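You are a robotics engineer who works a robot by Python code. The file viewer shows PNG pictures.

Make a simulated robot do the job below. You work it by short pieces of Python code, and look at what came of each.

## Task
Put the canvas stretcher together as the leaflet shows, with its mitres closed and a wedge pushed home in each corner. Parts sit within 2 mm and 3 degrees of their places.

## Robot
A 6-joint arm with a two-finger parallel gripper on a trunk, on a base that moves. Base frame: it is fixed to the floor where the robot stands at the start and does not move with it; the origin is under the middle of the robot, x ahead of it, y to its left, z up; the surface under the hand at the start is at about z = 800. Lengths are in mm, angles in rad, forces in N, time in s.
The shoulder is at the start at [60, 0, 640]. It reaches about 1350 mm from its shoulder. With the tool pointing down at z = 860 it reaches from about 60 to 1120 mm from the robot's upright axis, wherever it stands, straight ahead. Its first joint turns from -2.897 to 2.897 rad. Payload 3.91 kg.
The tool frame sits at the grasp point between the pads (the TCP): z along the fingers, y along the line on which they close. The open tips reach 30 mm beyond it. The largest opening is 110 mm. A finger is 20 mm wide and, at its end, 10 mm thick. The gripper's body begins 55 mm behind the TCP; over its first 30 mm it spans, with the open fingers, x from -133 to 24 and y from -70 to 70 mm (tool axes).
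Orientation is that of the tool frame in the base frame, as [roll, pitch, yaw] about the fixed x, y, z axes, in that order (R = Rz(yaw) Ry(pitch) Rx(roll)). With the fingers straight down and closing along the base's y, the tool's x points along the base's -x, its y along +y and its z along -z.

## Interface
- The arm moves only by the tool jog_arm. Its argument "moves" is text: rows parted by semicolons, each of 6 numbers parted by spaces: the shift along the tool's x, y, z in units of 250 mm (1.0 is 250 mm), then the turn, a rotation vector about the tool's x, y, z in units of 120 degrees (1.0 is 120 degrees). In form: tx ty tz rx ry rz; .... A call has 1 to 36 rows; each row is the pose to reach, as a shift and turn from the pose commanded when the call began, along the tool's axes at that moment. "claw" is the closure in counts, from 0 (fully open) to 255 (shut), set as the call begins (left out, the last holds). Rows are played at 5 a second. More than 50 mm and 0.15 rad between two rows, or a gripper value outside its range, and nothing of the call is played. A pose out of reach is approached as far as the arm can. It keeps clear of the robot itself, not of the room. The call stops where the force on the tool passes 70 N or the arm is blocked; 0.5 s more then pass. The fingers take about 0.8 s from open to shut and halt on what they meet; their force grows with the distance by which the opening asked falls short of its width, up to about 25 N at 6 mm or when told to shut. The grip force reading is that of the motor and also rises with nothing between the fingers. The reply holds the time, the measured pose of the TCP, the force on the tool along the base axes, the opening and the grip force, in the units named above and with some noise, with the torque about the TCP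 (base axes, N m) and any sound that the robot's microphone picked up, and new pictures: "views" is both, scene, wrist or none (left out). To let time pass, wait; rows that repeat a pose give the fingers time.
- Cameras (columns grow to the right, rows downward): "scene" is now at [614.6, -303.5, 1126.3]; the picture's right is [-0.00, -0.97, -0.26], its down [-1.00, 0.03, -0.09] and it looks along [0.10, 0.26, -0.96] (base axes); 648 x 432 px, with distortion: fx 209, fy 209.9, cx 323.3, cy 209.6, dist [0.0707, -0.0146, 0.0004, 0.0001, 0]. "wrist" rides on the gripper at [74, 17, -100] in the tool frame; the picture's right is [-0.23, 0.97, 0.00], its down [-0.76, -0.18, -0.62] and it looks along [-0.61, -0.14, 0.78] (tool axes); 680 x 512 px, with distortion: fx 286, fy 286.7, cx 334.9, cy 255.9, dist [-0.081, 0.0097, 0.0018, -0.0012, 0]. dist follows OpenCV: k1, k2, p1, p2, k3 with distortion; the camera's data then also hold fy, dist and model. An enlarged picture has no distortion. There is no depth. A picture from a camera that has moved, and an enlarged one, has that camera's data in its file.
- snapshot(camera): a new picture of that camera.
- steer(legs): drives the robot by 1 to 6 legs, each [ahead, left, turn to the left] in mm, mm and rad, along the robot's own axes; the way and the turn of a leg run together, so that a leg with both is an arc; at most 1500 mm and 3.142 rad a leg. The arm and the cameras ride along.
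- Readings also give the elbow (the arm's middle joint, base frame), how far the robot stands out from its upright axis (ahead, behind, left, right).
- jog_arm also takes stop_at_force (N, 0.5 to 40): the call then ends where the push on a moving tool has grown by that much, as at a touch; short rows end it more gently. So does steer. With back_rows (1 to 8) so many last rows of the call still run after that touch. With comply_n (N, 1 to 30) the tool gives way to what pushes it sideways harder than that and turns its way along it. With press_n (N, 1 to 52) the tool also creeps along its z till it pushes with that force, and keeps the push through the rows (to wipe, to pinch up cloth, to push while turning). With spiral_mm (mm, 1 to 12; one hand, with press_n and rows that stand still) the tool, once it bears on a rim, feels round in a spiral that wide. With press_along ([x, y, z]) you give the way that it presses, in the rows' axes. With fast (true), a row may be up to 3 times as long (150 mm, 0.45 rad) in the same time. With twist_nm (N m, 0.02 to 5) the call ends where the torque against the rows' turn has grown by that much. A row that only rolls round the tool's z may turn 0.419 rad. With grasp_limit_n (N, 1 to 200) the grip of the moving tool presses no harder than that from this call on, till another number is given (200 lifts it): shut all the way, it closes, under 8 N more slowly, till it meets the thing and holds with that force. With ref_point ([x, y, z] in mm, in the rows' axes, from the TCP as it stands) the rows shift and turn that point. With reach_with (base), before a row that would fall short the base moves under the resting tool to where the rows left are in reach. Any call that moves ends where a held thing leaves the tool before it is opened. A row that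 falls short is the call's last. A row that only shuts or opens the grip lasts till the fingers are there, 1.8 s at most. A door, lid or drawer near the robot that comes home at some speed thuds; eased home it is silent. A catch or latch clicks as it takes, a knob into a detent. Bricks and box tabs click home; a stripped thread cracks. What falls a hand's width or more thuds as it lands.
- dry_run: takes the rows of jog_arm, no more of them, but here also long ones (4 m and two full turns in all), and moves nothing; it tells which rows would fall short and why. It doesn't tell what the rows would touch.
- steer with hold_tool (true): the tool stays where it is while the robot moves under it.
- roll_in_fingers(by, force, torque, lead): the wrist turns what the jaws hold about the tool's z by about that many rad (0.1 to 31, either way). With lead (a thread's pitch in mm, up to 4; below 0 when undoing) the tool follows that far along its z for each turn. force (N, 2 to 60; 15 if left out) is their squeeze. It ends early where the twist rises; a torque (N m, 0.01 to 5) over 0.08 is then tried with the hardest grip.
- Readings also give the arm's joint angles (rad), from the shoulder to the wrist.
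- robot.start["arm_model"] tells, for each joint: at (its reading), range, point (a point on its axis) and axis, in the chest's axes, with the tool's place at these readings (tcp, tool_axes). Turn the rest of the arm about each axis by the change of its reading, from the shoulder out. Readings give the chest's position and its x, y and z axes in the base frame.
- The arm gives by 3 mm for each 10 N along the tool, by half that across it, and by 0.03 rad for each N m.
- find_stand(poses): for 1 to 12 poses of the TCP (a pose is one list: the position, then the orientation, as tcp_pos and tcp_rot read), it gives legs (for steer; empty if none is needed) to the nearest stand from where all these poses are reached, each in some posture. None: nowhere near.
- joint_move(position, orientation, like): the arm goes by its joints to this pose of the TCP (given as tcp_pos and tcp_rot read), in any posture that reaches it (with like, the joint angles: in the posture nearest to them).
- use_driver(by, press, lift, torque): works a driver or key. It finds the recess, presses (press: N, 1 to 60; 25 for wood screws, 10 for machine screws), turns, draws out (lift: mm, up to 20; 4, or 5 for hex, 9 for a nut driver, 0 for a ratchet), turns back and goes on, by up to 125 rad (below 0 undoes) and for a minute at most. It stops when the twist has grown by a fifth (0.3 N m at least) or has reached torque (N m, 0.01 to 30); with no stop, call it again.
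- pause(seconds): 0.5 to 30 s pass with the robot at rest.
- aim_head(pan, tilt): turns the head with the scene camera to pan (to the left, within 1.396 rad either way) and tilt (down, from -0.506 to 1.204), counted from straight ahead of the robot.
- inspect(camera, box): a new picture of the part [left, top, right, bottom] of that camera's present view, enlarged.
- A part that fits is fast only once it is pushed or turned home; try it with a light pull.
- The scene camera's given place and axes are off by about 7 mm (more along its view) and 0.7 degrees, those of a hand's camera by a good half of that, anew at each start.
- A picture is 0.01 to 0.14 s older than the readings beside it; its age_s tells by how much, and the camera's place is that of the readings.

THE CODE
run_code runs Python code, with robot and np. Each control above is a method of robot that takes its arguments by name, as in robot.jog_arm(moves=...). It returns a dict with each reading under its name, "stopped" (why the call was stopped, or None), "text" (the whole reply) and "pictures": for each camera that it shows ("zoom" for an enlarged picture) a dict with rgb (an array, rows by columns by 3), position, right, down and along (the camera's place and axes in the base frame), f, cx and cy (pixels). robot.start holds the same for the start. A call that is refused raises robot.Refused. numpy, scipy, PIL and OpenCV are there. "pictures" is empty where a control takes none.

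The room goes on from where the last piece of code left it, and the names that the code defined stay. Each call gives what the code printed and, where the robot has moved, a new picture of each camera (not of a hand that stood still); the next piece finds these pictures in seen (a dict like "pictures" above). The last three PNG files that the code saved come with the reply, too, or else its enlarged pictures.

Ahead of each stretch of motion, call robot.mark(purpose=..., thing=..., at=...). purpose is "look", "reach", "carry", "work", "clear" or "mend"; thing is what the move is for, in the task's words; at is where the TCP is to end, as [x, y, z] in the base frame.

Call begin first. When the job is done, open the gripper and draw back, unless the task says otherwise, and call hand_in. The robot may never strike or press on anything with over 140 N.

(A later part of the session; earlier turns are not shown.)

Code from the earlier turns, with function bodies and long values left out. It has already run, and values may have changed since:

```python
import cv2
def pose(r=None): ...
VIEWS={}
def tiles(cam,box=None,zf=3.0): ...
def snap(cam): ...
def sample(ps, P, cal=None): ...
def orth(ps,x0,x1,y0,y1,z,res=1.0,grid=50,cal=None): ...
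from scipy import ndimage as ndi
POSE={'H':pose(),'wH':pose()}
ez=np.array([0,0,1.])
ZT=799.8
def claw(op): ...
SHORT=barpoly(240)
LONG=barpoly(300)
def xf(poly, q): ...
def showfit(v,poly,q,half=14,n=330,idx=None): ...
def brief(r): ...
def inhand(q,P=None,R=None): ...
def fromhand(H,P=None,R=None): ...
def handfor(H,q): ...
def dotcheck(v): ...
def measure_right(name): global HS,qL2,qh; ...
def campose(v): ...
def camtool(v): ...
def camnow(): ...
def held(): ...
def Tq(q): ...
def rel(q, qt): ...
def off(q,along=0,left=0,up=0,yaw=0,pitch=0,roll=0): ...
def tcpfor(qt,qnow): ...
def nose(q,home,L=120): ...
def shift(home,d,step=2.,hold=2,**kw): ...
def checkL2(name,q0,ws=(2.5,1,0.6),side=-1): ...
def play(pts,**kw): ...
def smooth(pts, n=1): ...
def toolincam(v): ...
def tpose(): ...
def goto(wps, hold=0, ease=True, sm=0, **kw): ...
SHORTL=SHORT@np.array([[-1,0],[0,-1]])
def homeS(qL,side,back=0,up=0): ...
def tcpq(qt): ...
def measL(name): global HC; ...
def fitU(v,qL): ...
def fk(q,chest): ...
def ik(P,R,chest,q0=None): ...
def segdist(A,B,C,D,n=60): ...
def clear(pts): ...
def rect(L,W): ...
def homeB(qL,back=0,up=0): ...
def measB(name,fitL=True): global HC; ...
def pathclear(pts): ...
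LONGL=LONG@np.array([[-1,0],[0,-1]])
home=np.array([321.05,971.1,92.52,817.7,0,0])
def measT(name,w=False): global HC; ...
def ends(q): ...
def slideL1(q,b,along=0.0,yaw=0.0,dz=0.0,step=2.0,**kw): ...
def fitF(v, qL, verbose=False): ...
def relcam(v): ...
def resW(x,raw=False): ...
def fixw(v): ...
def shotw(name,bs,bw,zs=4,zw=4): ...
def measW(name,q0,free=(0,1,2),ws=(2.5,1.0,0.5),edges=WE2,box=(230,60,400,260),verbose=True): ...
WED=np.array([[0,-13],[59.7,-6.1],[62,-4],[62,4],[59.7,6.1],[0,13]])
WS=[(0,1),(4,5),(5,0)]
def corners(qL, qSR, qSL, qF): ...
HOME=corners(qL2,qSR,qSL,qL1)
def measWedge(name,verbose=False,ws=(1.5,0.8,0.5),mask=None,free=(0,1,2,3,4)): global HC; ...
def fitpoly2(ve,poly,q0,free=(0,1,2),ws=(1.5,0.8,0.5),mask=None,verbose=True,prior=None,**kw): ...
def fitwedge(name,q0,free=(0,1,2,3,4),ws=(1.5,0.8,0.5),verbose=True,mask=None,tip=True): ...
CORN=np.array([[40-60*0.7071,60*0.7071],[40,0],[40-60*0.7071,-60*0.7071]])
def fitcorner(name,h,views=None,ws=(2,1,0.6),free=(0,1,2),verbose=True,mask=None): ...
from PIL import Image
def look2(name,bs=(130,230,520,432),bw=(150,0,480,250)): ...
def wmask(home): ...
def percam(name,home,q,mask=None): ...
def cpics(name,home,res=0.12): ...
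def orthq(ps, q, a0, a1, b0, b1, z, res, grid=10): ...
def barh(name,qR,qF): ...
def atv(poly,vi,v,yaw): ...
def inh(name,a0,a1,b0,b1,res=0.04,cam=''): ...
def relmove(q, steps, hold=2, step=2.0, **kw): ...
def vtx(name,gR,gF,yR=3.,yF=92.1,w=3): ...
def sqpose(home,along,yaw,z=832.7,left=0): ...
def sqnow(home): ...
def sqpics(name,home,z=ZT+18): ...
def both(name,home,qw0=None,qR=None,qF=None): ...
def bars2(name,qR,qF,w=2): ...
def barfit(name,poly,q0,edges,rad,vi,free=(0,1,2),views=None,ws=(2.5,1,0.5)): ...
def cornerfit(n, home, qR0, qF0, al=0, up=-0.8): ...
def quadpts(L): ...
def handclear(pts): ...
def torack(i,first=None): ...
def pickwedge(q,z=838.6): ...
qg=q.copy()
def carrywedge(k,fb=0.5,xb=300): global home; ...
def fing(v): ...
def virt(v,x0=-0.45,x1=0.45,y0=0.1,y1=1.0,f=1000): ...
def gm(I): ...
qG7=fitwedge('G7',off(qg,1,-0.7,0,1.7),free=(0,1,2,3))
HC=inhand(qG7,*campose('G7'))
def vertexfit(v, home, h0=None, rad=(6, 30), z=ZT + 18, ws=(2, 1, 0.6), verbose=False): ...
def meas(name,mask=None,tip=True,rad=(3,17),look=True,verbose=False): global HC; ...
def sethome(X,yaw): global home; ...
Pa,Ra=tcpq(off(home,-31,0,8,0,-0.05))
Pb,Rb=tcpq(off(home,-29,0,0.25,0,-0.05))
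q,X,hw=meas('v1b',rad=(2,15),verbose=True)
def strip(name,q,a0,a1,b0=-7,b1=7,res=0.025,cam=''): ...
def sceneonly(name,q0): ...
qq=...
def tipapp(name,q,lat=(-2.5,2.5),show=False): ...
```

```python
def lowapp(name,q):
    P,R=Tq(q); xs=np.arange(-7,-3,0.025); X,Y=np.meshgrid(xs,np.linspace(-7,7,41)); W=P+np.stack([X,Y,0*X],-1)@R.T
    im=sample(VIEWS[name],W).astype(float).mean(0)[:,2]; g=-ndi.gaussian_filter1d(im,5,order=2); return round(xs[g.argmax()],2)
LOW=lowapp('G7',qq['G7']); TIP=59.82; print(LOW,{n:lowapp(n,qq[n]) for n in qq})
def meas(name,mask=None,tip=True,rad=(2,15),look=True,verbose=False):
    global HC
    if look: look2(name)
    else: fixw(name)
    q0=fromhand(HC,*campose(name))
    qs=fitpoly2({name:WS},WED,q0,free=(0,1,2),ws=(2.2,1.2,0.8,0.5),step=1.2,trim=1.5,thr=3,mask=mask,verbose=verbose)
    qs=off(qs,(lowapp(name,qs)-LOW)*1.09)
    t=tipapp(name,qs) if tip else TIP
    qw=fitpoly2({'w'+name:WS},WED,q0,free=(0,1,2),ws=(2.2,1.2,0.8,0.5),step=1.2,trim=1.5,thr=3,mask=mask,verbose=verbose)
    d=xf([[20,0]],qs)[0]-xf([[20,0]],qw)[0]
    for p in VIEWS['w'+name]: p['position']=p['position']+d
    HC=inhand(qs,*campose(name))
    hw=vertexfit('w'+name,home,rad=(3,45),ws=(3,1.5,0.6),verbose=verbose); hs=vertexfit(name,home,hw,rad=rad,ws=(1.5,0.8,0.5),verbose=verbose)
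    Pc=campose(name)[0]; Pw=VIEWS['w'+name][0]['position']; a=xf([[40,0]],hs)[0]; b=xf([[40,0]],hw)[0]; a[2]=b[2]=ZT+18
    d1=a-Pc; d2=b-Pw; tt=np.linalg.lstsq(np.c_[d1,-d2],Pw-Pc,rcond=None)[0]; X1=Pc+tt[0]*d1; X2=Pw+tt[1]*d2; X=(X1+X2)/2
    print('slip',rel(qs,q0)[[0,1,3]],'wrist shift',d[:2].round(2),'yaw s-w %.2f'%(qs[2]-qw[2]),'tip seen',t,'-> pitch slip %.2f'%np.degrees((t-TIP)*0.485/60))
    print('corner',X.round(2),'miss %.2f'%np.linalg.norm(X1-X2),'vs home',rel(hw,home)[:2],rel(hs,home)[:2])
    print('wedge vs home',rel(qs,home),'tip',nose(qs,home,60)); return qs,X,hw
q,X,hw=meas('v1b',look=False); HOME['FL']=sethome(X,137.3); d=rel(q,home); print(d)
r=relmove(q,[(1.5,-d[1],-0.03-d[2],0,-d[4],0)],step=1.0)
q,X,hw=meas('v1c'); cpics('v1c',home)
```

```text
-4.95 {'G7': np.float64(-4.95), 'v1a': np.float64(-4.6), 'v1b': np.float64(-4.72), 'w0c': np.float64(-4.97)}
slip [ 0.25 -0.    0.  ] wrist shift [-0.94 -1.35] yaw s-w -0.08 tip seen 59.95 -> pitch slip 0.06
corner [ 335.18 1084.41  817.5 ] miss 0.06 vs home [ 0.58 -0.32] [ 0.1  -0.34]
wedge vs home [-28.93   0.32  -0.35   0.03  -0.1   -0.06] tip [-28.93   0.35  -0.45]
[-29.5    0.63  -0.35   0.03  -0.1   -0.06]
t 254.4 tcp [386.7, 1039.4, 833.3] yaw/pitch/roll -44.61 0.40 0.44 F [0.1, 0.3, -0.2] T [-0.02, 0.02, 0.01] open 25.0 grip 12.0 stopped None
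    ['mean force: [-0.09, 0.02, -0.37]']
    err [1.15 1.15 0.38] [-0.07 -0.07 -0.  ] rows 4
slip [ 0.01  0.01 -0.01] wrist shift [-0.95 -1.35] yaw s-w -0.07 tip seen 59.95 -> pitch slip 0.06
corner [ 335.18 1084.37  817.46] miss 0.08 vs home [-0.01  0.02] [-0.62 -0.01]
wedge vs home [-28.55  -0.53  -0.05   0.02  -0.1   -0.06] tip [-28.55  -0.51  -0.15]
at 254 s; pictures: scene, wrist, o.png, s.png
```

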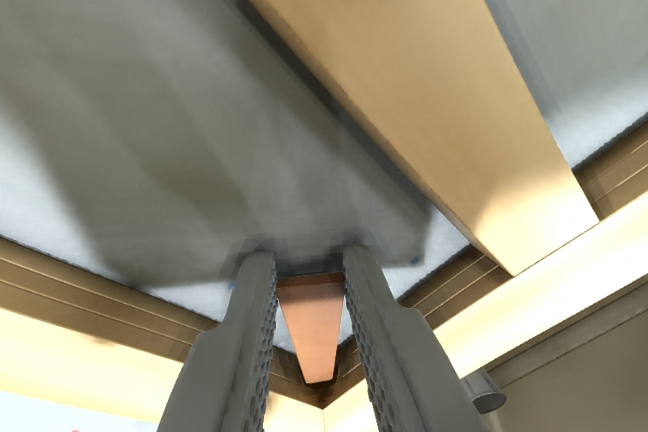

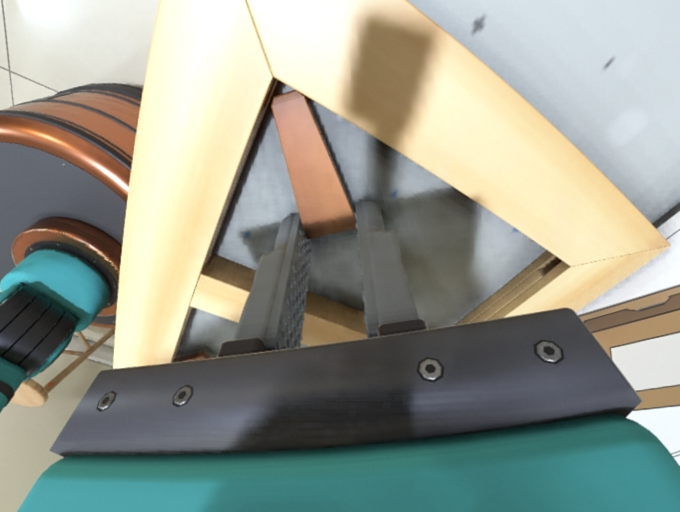

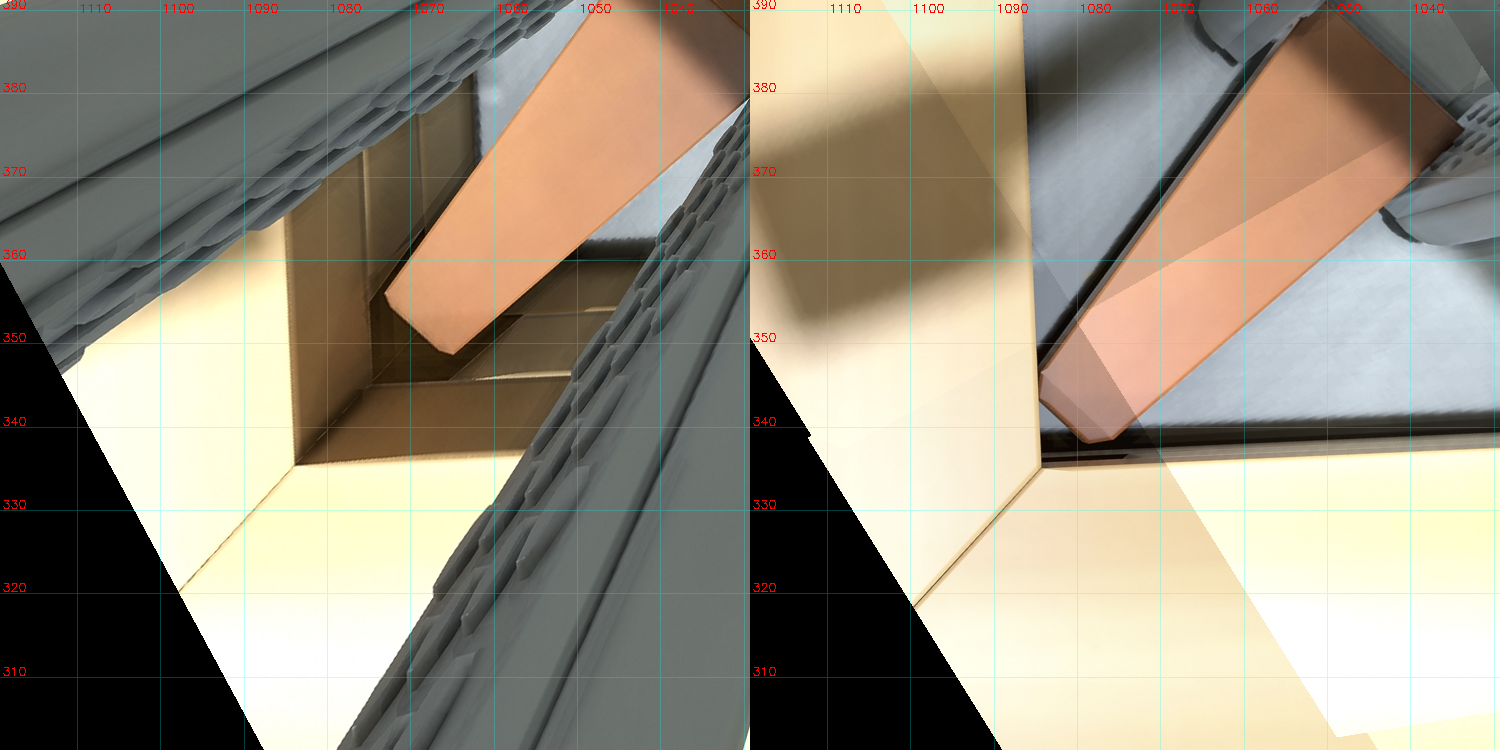

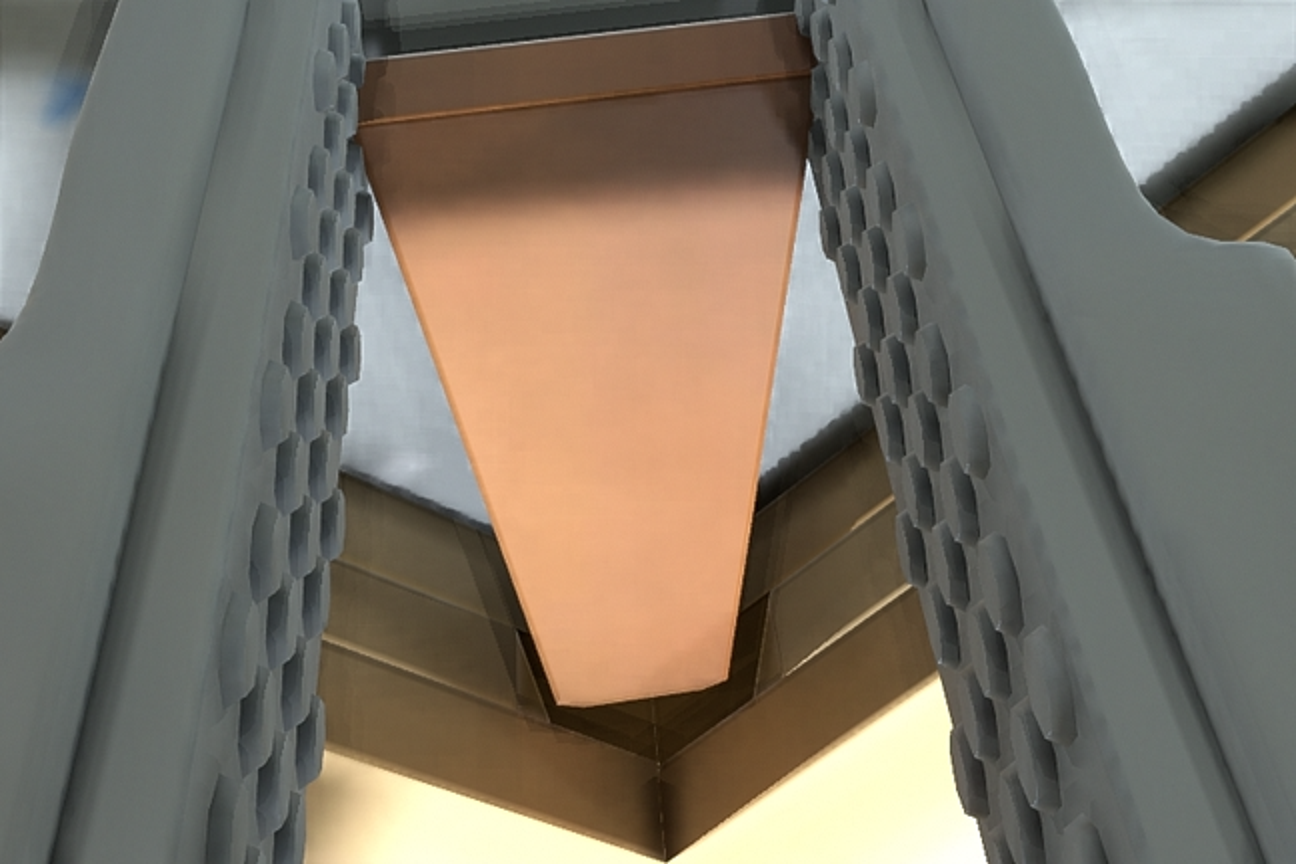

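```python
robot.mark(purpose='work',thing='push the wedge into the front left corner',at=list(tcpq(home)[0].round(1)))
r=relmove(q,[(2,0.4,-0.08,0,0,0),(8.5,0.4,-0.12,0,0,0)],step=2.0,stop_at_force=4)
q,X,hw=meas('v1d',mask=wmask(home)); cpics('v1d',home); Image.fromarray(strip('v1d',q,45,70)).save('a.png')
```

```text
t 256.1 tcp [380.3, 1044.6, 832.7] yaw/pitch/roll -44.61 0.40 0.44 F [0.2, 1.0, -0.1] T [0.0, -0.01, -0.02] open 25.0 grip 12.4 stopped None
    ['mean force: [0.15, -0.07, -0.03]']
    err [ 0.12 -0.27 -0.46] [-0.  0. -0.] rows 7
slip [0.04 0.   0.06] wrist shift [-0.98 -1.26] yaw s-w -0.09 tip seen 60.55 -> pitch slip 0.34
corner [ 334.94 1086.01  817.51] miss 0.12 vs home [ 1.29 -0.99] [ 0.82 -1.07]
wedge vs home [-19.83  -0.67  -0.37   0.08  -0.11  -0.06] tip [-19.83  -0.59  -0.49]
at 256 s; pictures: scene, wrist, o.png, s.png, a.png
```

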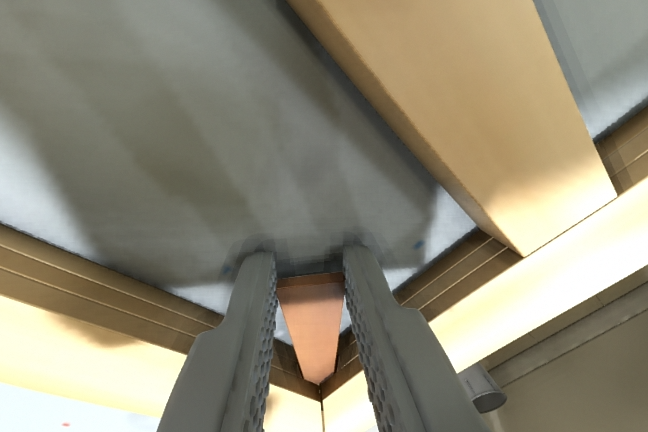

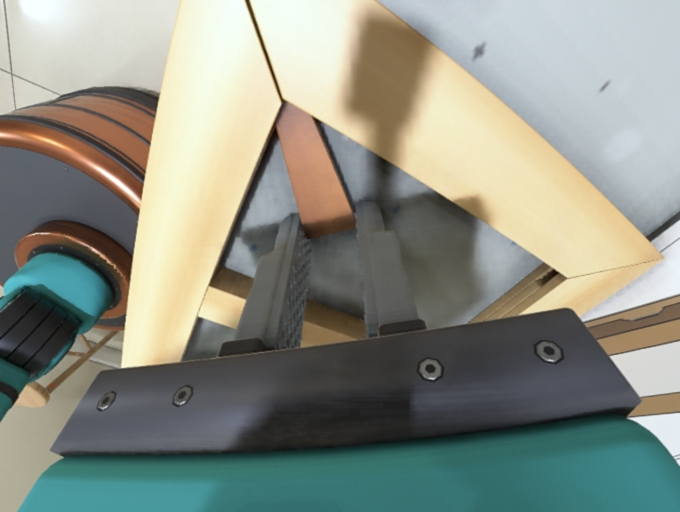

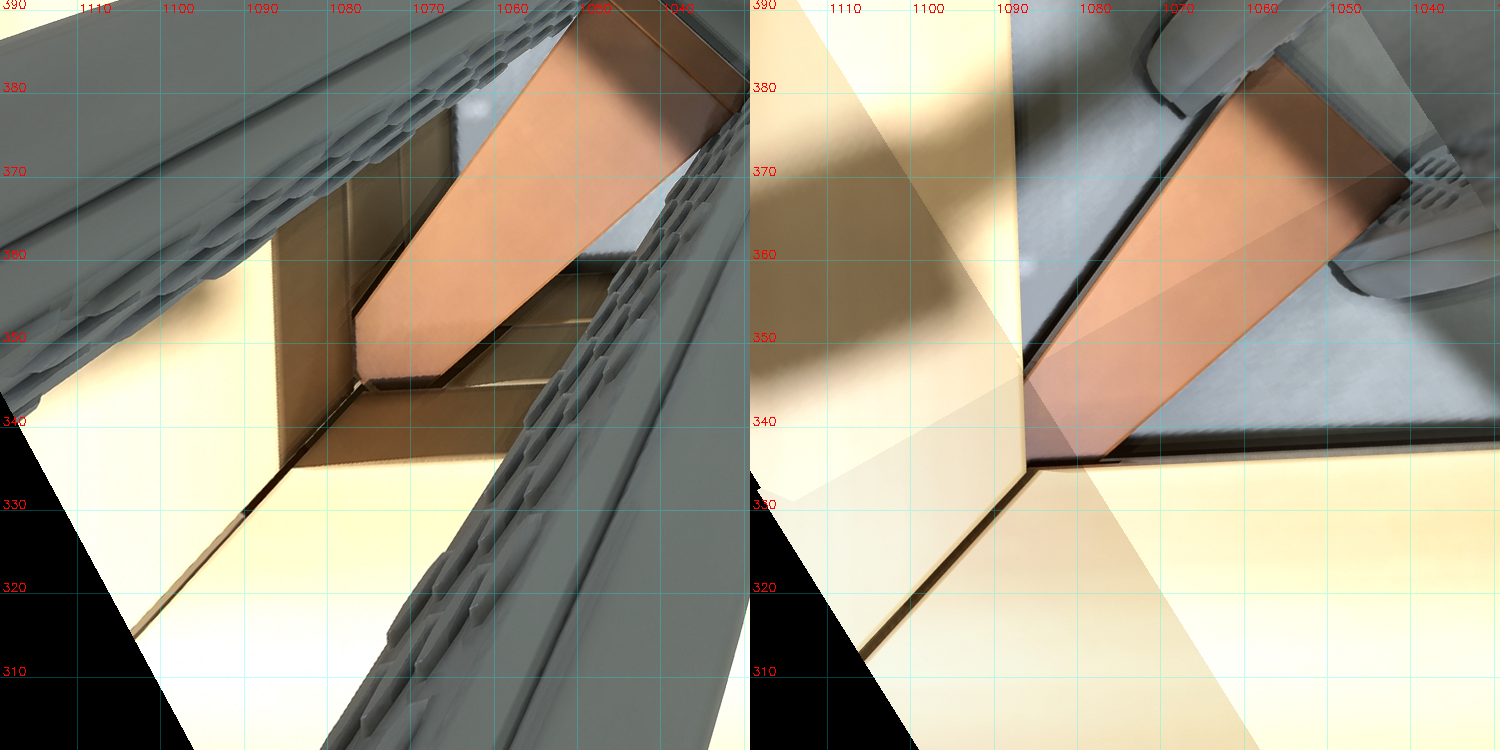

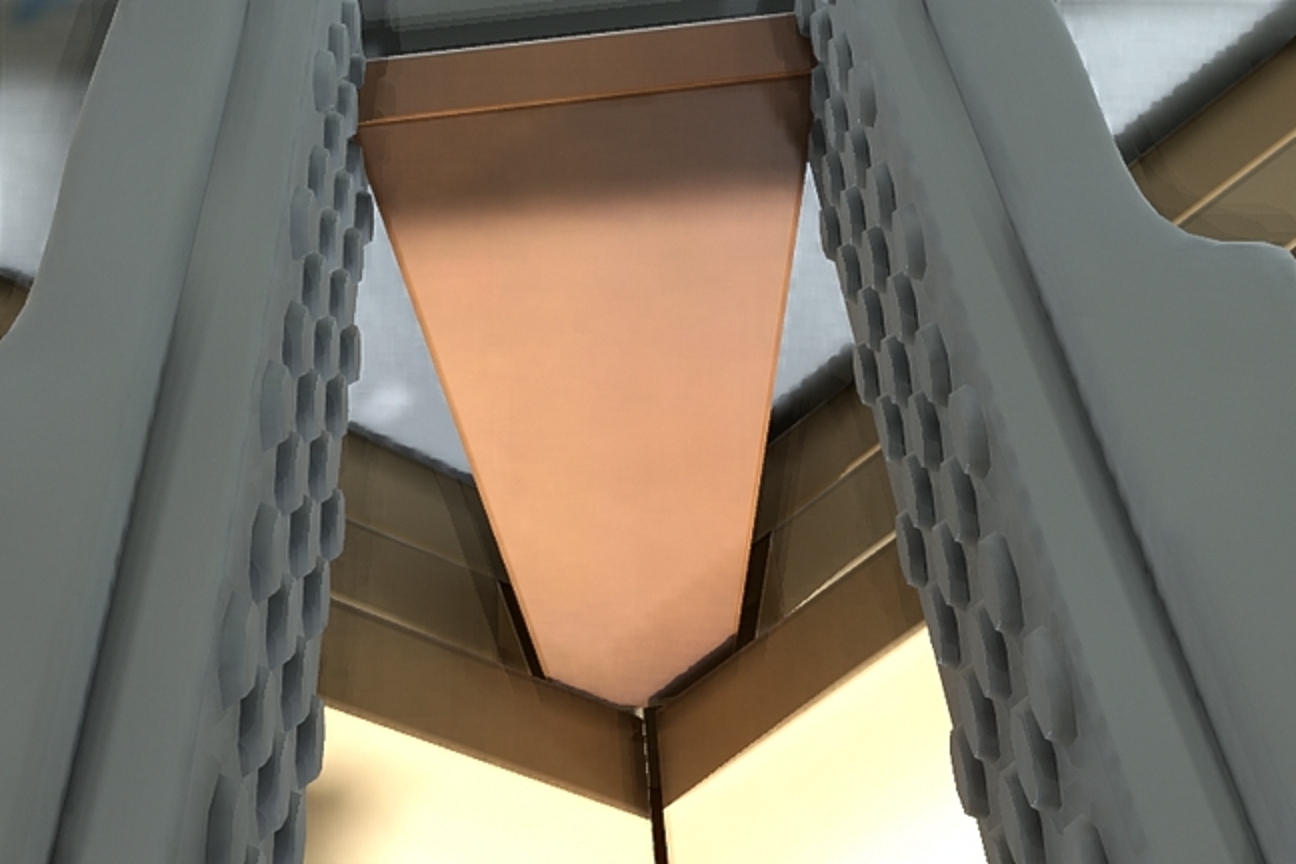

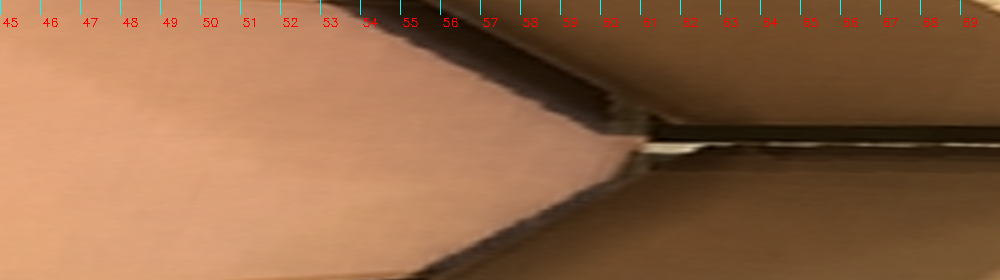

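```python
HC=inhand(off(q,0,0,0,0,0.55),*campose('v1d')); q=held(); print(rel(q,home),nose(q,home,60))
r=relmove(q,[(0,0,0.5,0,-0.4,0),(0.01,0,0.5,0,-0.4,0),(2,0.1,0.55,0,-0.4,0),(9,0.1,0.7,0,-0.4,0)],step=2.0,stop_at_force=4,claw=255,grasp_limit_n=3)
q,X,hw=meas('v1e',mask=wmask(home),tip=False); cpics('v1e',home); Image.fromarray(strip('v1e',q,45,70)).save('a.png')
```

```text
[-19.83  -0.67  -0.37   0.08   0.44  -0.06] [-19.83  -0.59   0.09]
t 257.6 tcp [373.3, 1050.2, 834.2] yaw/pitch/roll -44.67 0.29 0.26 F [-0.5, 0.2, 0.2] T [-0.02, 0.01, 0.0] open 25.5 grip 4.1 stopped None
    ['mean force: [0.28, 0.16, -0.03]']
    err [-0.2  -0.52  0.73] [ 0.23  0.5  -0.06] rows 7
slip [-0.05 -0.    0.2 ] wrist shift [-0.99 -1.43] yaw s-w 0.27 tip seen 59.82 -> pitch slip 0.00
corner [ 335.12 1085.84  817.5 ] miss 0.13 vs home [ 1.06 -0.98] [ 0.59 -1.07]
wedge vs home [-10.96  -0.81   0.63   0.28   0.45   0.02] tip [-10.96  -0.52   1.1 ]
at 258 s; pictures: scene, wrist, o.png, s.png, a.png
```

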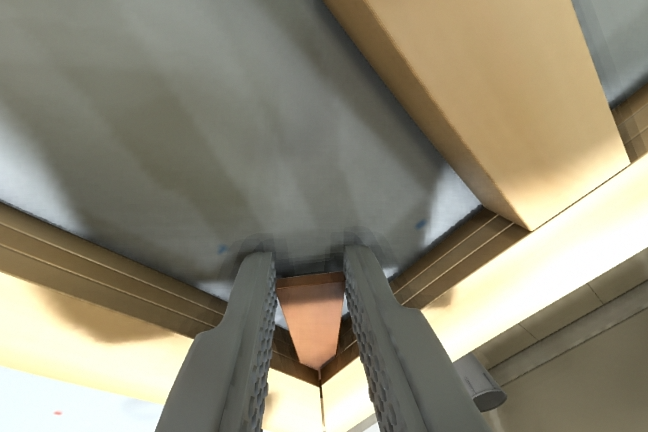

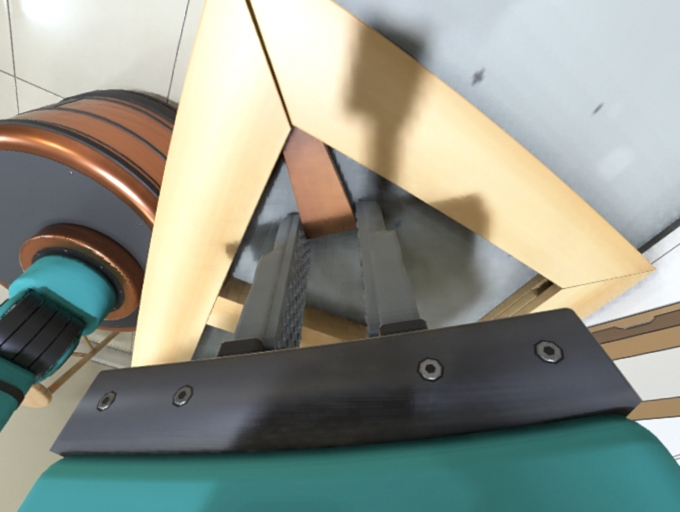

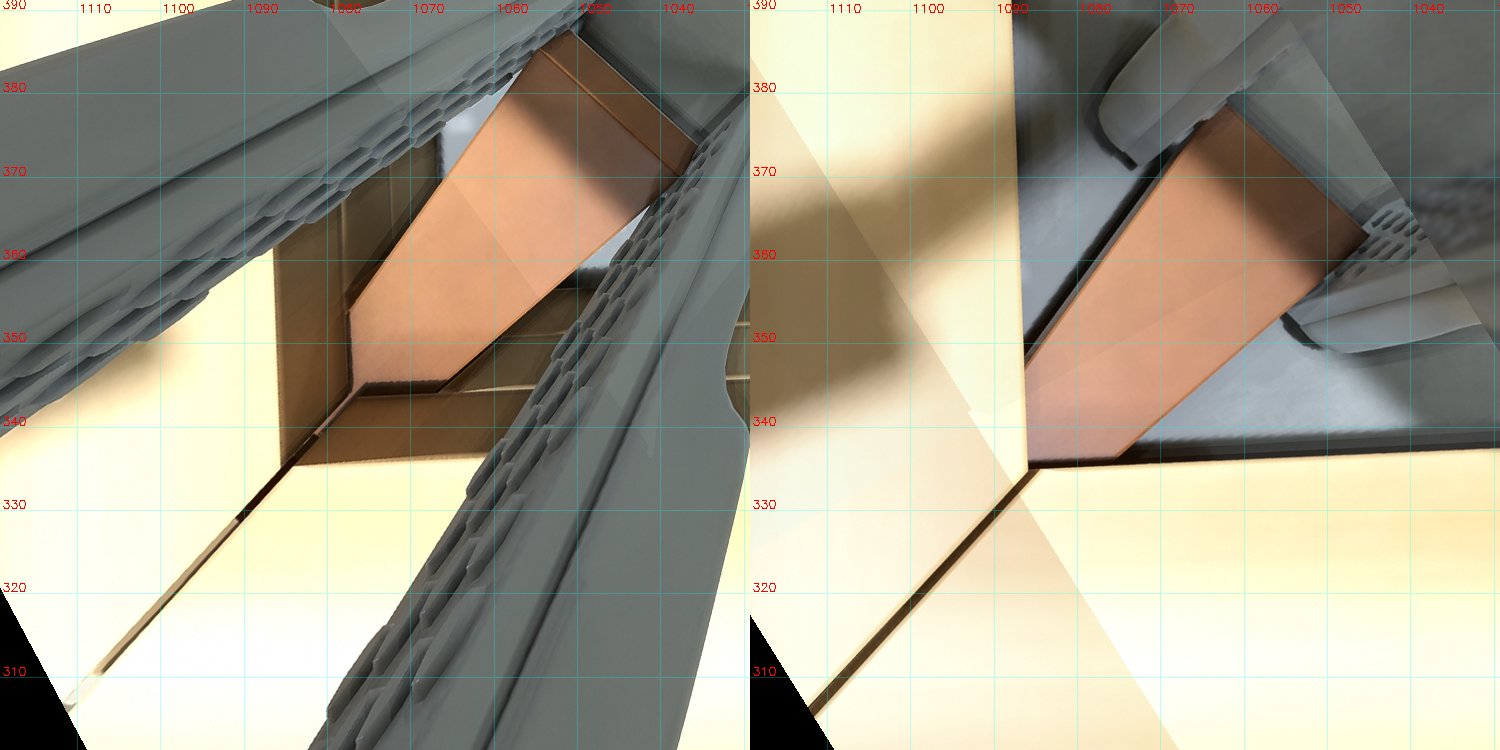

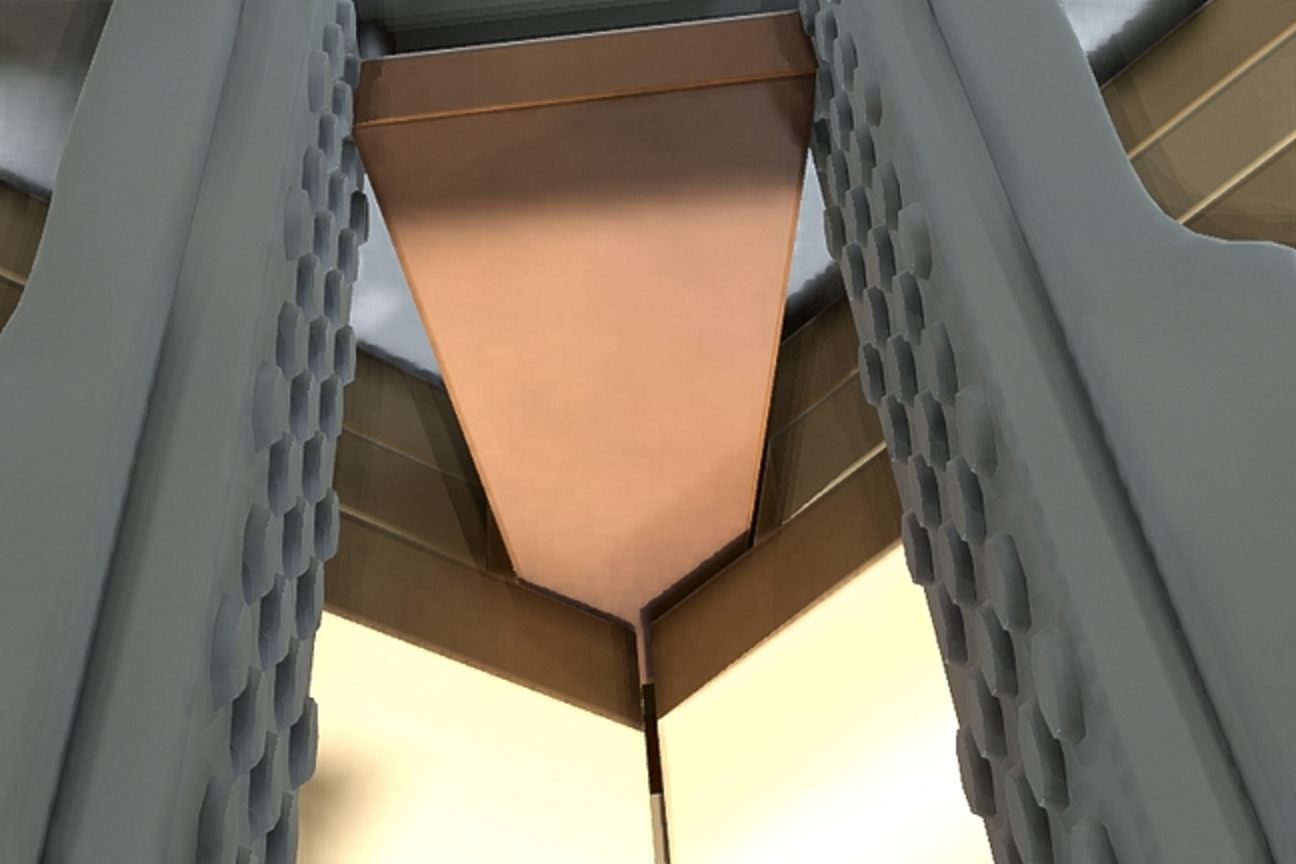

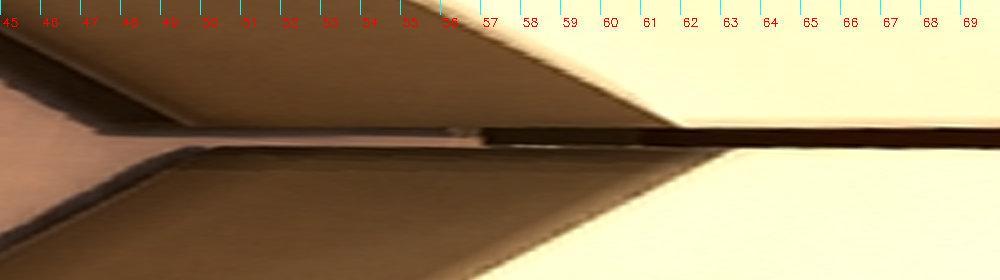

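```python
HC=inhand(off(q,0,0,0,0,-1.25),*campose('v1e')); q=held(); print(rel(q,home),nose(q,home,60))
r=shift(home,[11.6,0,-0.45],2.0,stop_at_force=4)
q,X,hw=meas('v1f',mask=wmask(home),tip=False); cpics('v1f',home); Image.fromarray(strip('v1f',q,35,65)).save('a.png')
```

```text
[-10.96  -0.81   0.63   0.28  -0.8    0.02] [-10.96  -0.52  -0.21]
t 259.4 tcp [364.3, 1058.3, 833.8] yaw/pitch/roll -44.67 0.29 0.26 F [-0.1, 0.1, -0.3] T [-0.02, -0.04, 0.03] open 25.5 grip 4.5 stopped None
    ['mean force: [0.22, 0.45, -0.69]']
    err [-0.47  0.23  0.05] [ 0. -0.  0.] rows 8
slip [-0.12 -0.01  0.17] wrist shift [-0.87 -1.42] yaw s-w 0.14 tip seen 59.82 -> pitch slip 0.00
corner [ 335.25 1085.98  817.63] miss 0.03 vs home [ 1.04 -1.2 ] [ 0.91 -1.22]
wedge vs home [ 0.99 -1.24  0.61  0.45 -0.82  0.02] tip [ 0.99 -0.77 -0.25]
at 259 s; pictures: scene, wrist, o.png, s.png, a.png
```

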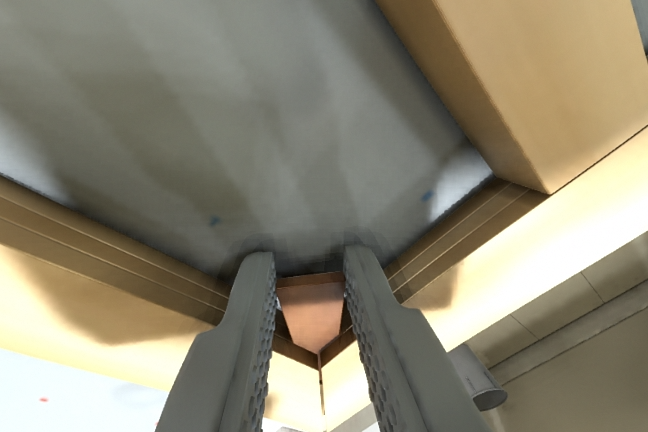

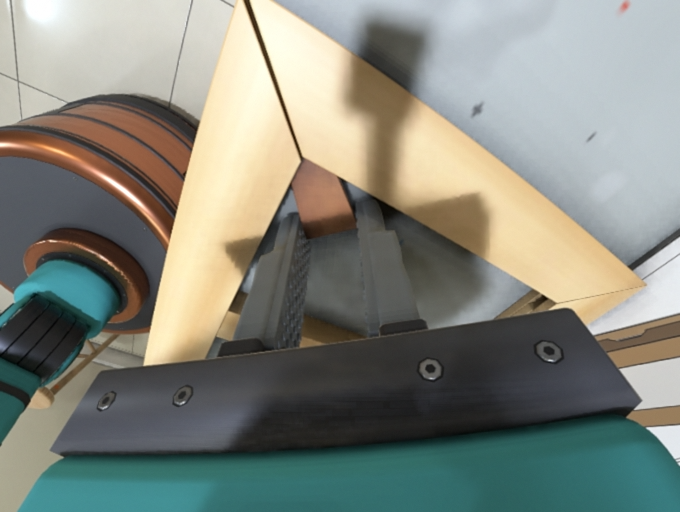

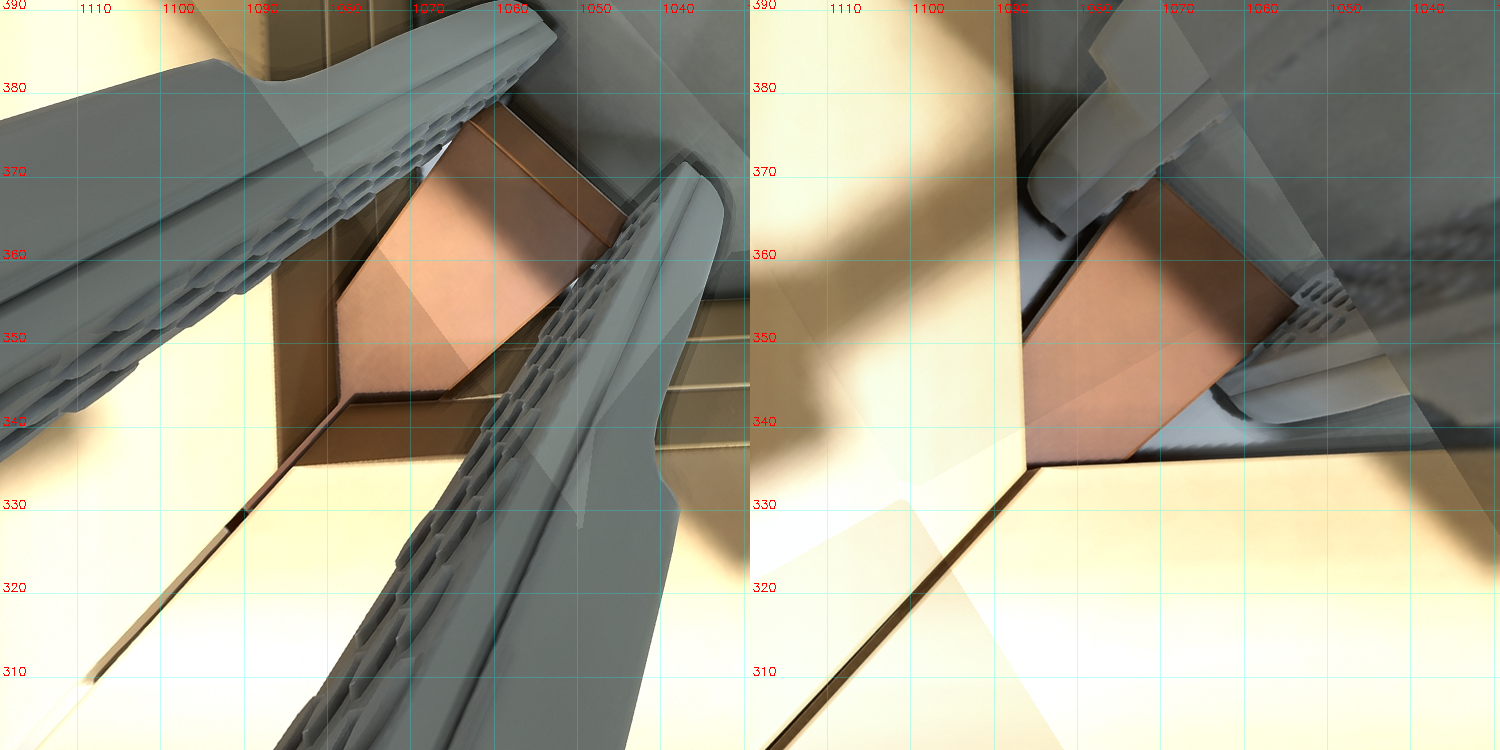

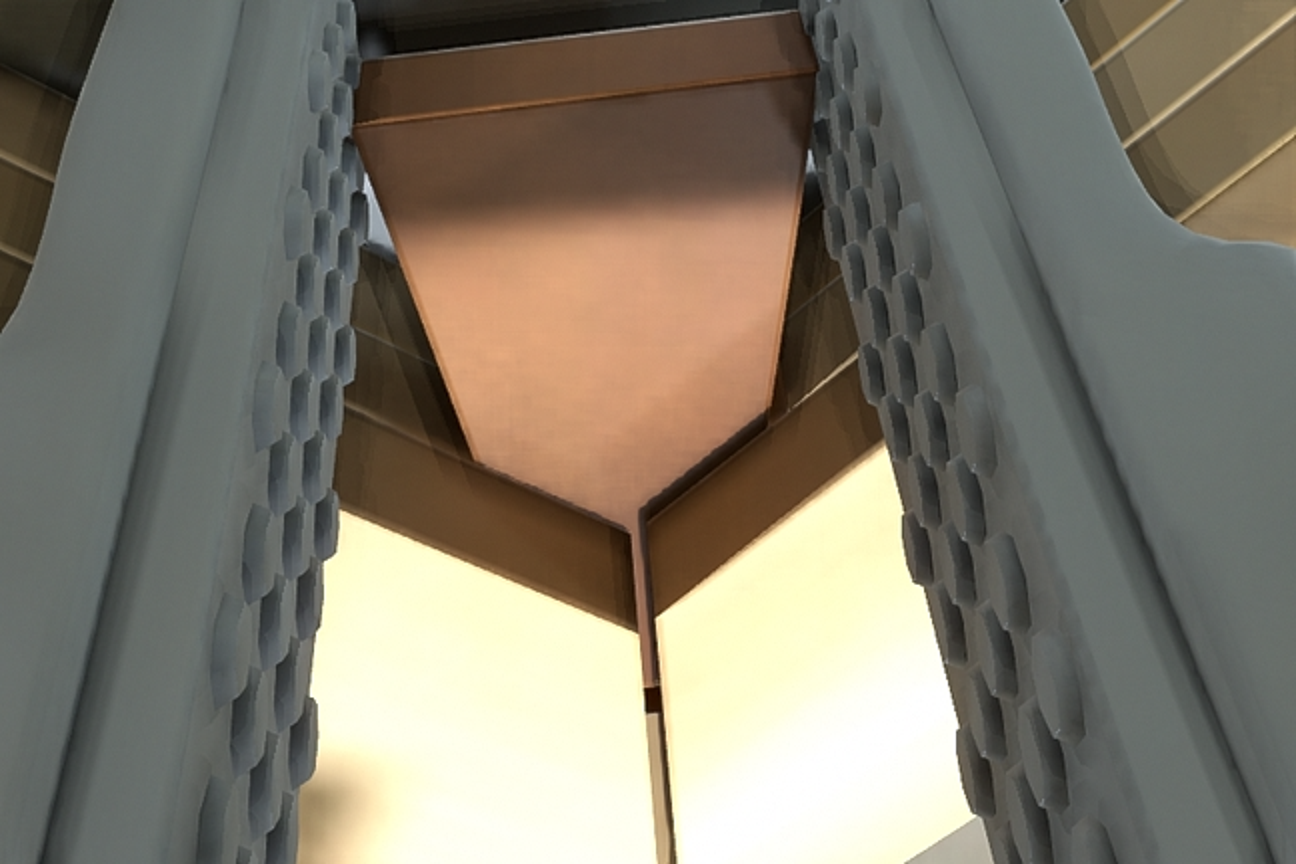

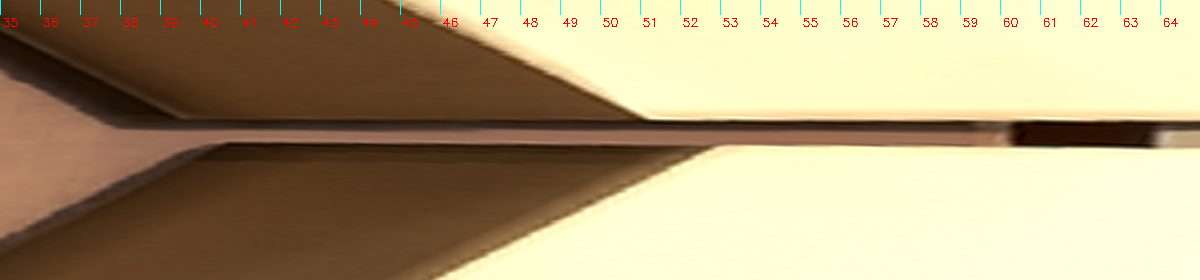

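```python
robot.mark(purpose='work',thing='close the front left mitre',at=list(tcpq(off(home,0,0,0.6))[0].round(1)))
P,R=pose(); A=Tq(home)[1]
r=play([(P,R),(P+ez*0.45,R),(P+ez*0.45+A@[-0.55,0.65,0],R)]+[(P+ez*0.45+A@[-1.1,1.3,0],R)]*3,claw=255,grasp_limit_n=12,stop_at_force=5)
q,X,hw=meas('v1g',mask=wmask(home),tip=False); cpics('v1g',home)
def vtx2(name,X,corner):
    # both bars' inner vertices in the wrist picture
    spec={'FR':((SHORT,3,[(2,3),(3,0)],2.2),(LONGL,2,[(1,2),(2,3)],92.3)),'FL':((SHORTL,None,None,2.2),(LONGL,3,[(2,3),(3,0)],92.3))}
print(SHORTL,LONG)
```

```text
t 260.8 tcp [363.9, 1055.8, 834.0] yaw/pitch/roll -44.67 0.40 0.26 F [-0.2, 0.1, -0.8] T [0.01, 0.03, -0.04] open 24.9 grip 11.3 stopped None
    ['mean force: [-0.08, 0.09, -0.55]']
    err [-0.33 -0.8  -0.25] [-0.08 -0.08 -0.  ] rows 6
slip [ 0.01  0.01 -0.1 ] wrist shift [-0.83 -1.46] yaw s-w -0.14 tip seen 59.82 -> pitch slip 0.00
corner [ 334.59 1083.62  817.74] miss 0.17 vs home [-0.11  1.07] [-0.03  0.89]
wedge vs home [-0.55  1.36  0.97  0.33 -0.84  0.09] tip [-0.55  1.71  0.09]
[[ 120.   19.]
 [-120.   19.]
 [ -82.  -19.]
 [  82.  -19.]] [[-150.  -19.]
 [ 150.  -19.]
 [ 112.   19.]
 [-112.   19.]]
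at 261 s; pictures: scene, wrist, o.png, s.png
```

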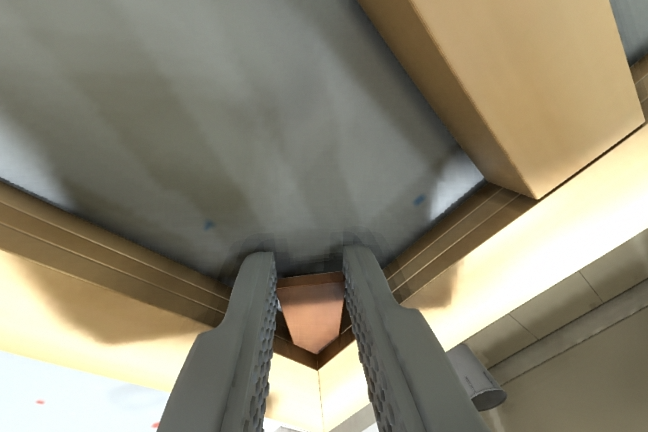

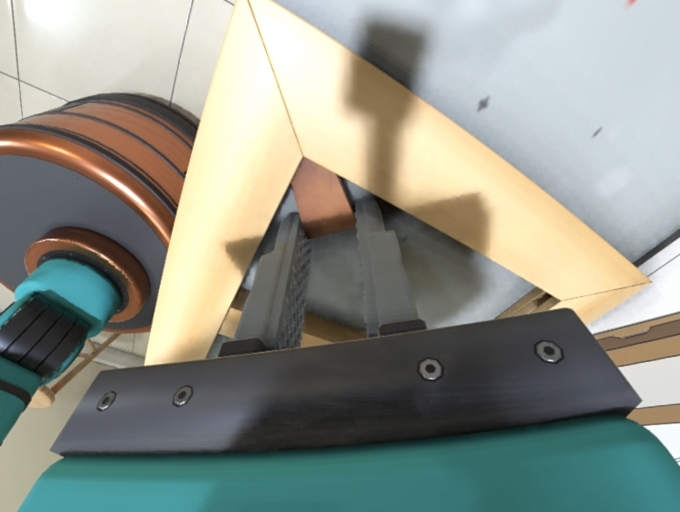

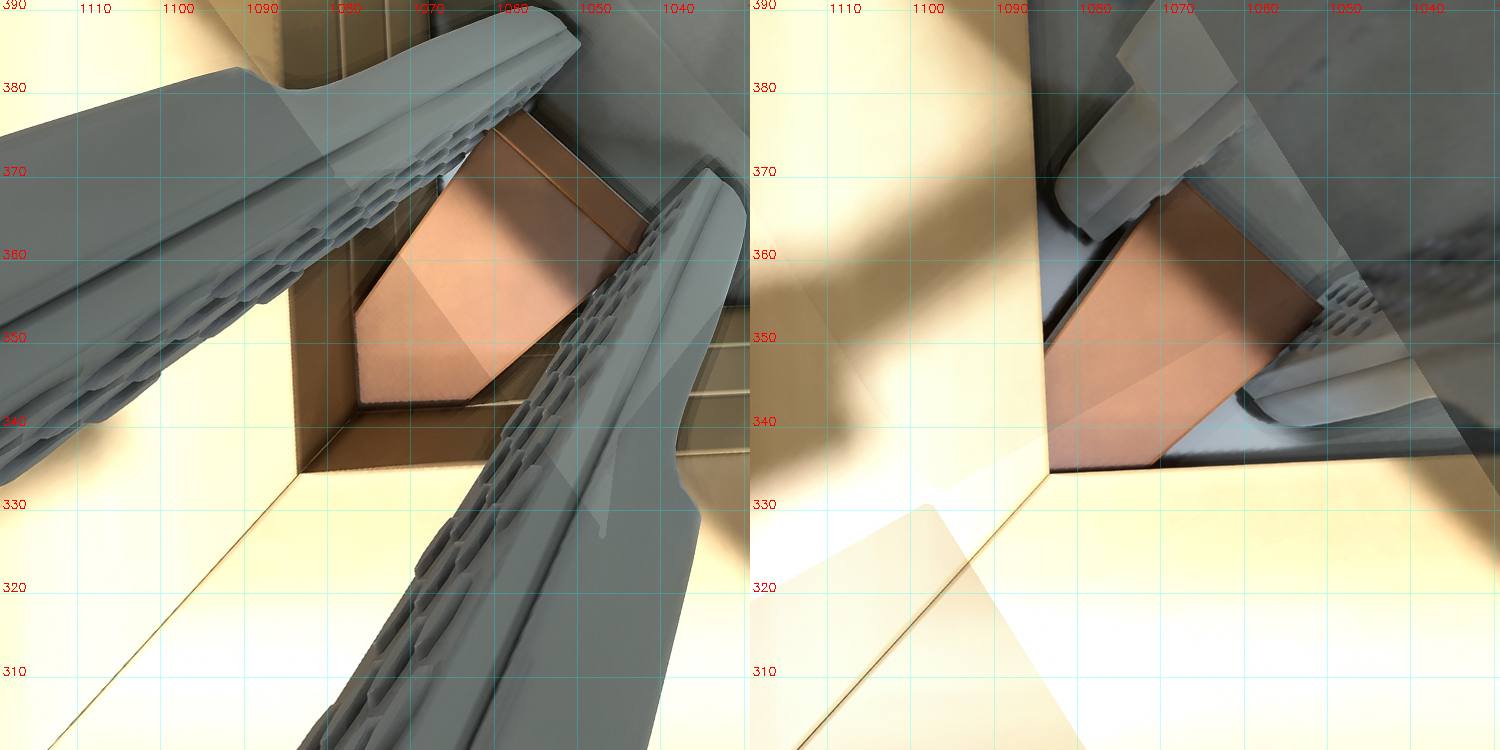

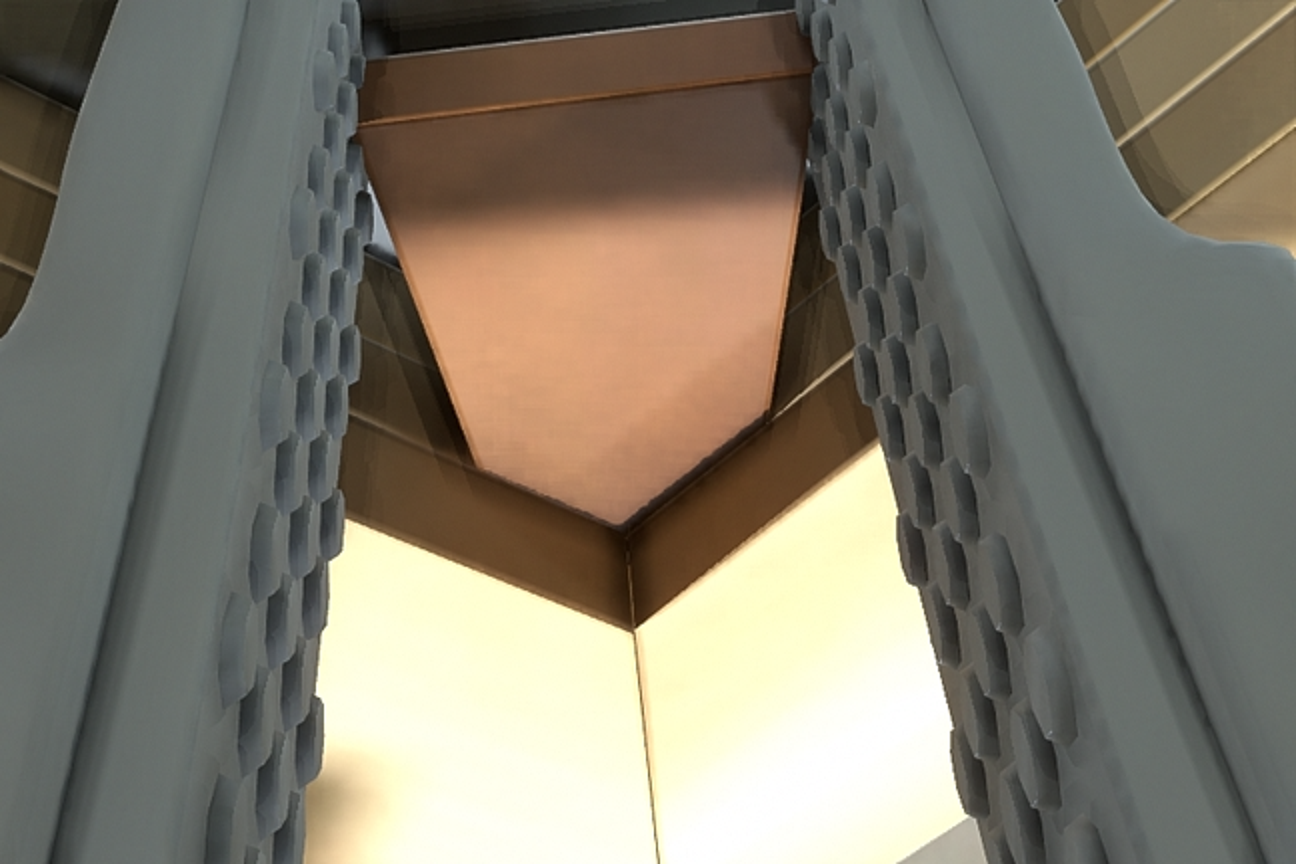

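```python
P,R=pose()
r=play([(P-ez*0.7,R),(P-ez*0.8+A@[0.4,-0.3,0],R),(P-ez*0.8+A@[0.4,-0.3,0],R)],claw=255,grasp_limit_n=3,stop_at_force=5)
q,X,hw=meas('v1h',mask=wmask(home),tip=False)
def release(home,op=30):
    P,R=pose(); A=Tq(home)[1]
    robot.mark(purpose='clear',thing='wedge in its corner',at=list((P+A@[-4,0,30]).round(1)))
    return play([(P,R)]*2+[(P+A@[-1,0,3],R),(P+A@[-3,0,14],R),(P+A@[-4,0,30],R)],claw=claw(op),grasp_limit_n=12)
r=release(home)
VIEWS['v1i']=[snap('scene')]+tiles('scene',[130,200,520,432],4); POSE['v1i']=pose(); VIEWS['wv1i']=[snap('wrist')]+tiles('wrist',[80,0,680,370],3); fixw('v1i')
for p in VIEWS['wv1i']: p['position']=p['position']+[-0.9,-1.4,0]
Image.fromarray(orth(VIEWS['wv1i'],280,560,810,1150,ZT+18,0.3,20)).save('b.png')
```

```text
t 261.7 tcp [363.7, 1057.6, 832.3] yaw/pitch/roll -44.67 0.40 0.15 F [0.2, 0.2, 0.6] T [-0.04, -0.01, 0.01] open 25.6 grip 3.2 stopped None
    err [-0.11  1.31 -0.9 ] [-0.08  0.08 -0.  ] rows 3
slip [-0.01 -0.    0.12] wrist shift [-0.84 -1.37] yaw s-w -0.00 tip seen 59.82 -> pitch slip 0.00
corner [ 334.36 1083.84  817.36] miss 0.14 vs home [0.32 0.84] [-0.38  1.05]
wedge vs home [ 0.27  0.98  0.14  0.45 -0.84  0.18] tip [ 0.27  1.45 -0.74]
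t 264.1 tcp [367.8, 1054.5, 863.1] yaw/pitch/roll -44.67 0.29 0.15 F [0.1, -0.3, -0.3] T [-0.02, 0.01, -0.04] open 30.7 grip 0.1 stopped None
    err [ 1.16 -0.39  0.8 ] [ 0.08  0.08 -0.  ] rows 5
at 264 s; pictures: scene, wrist, b.png
```

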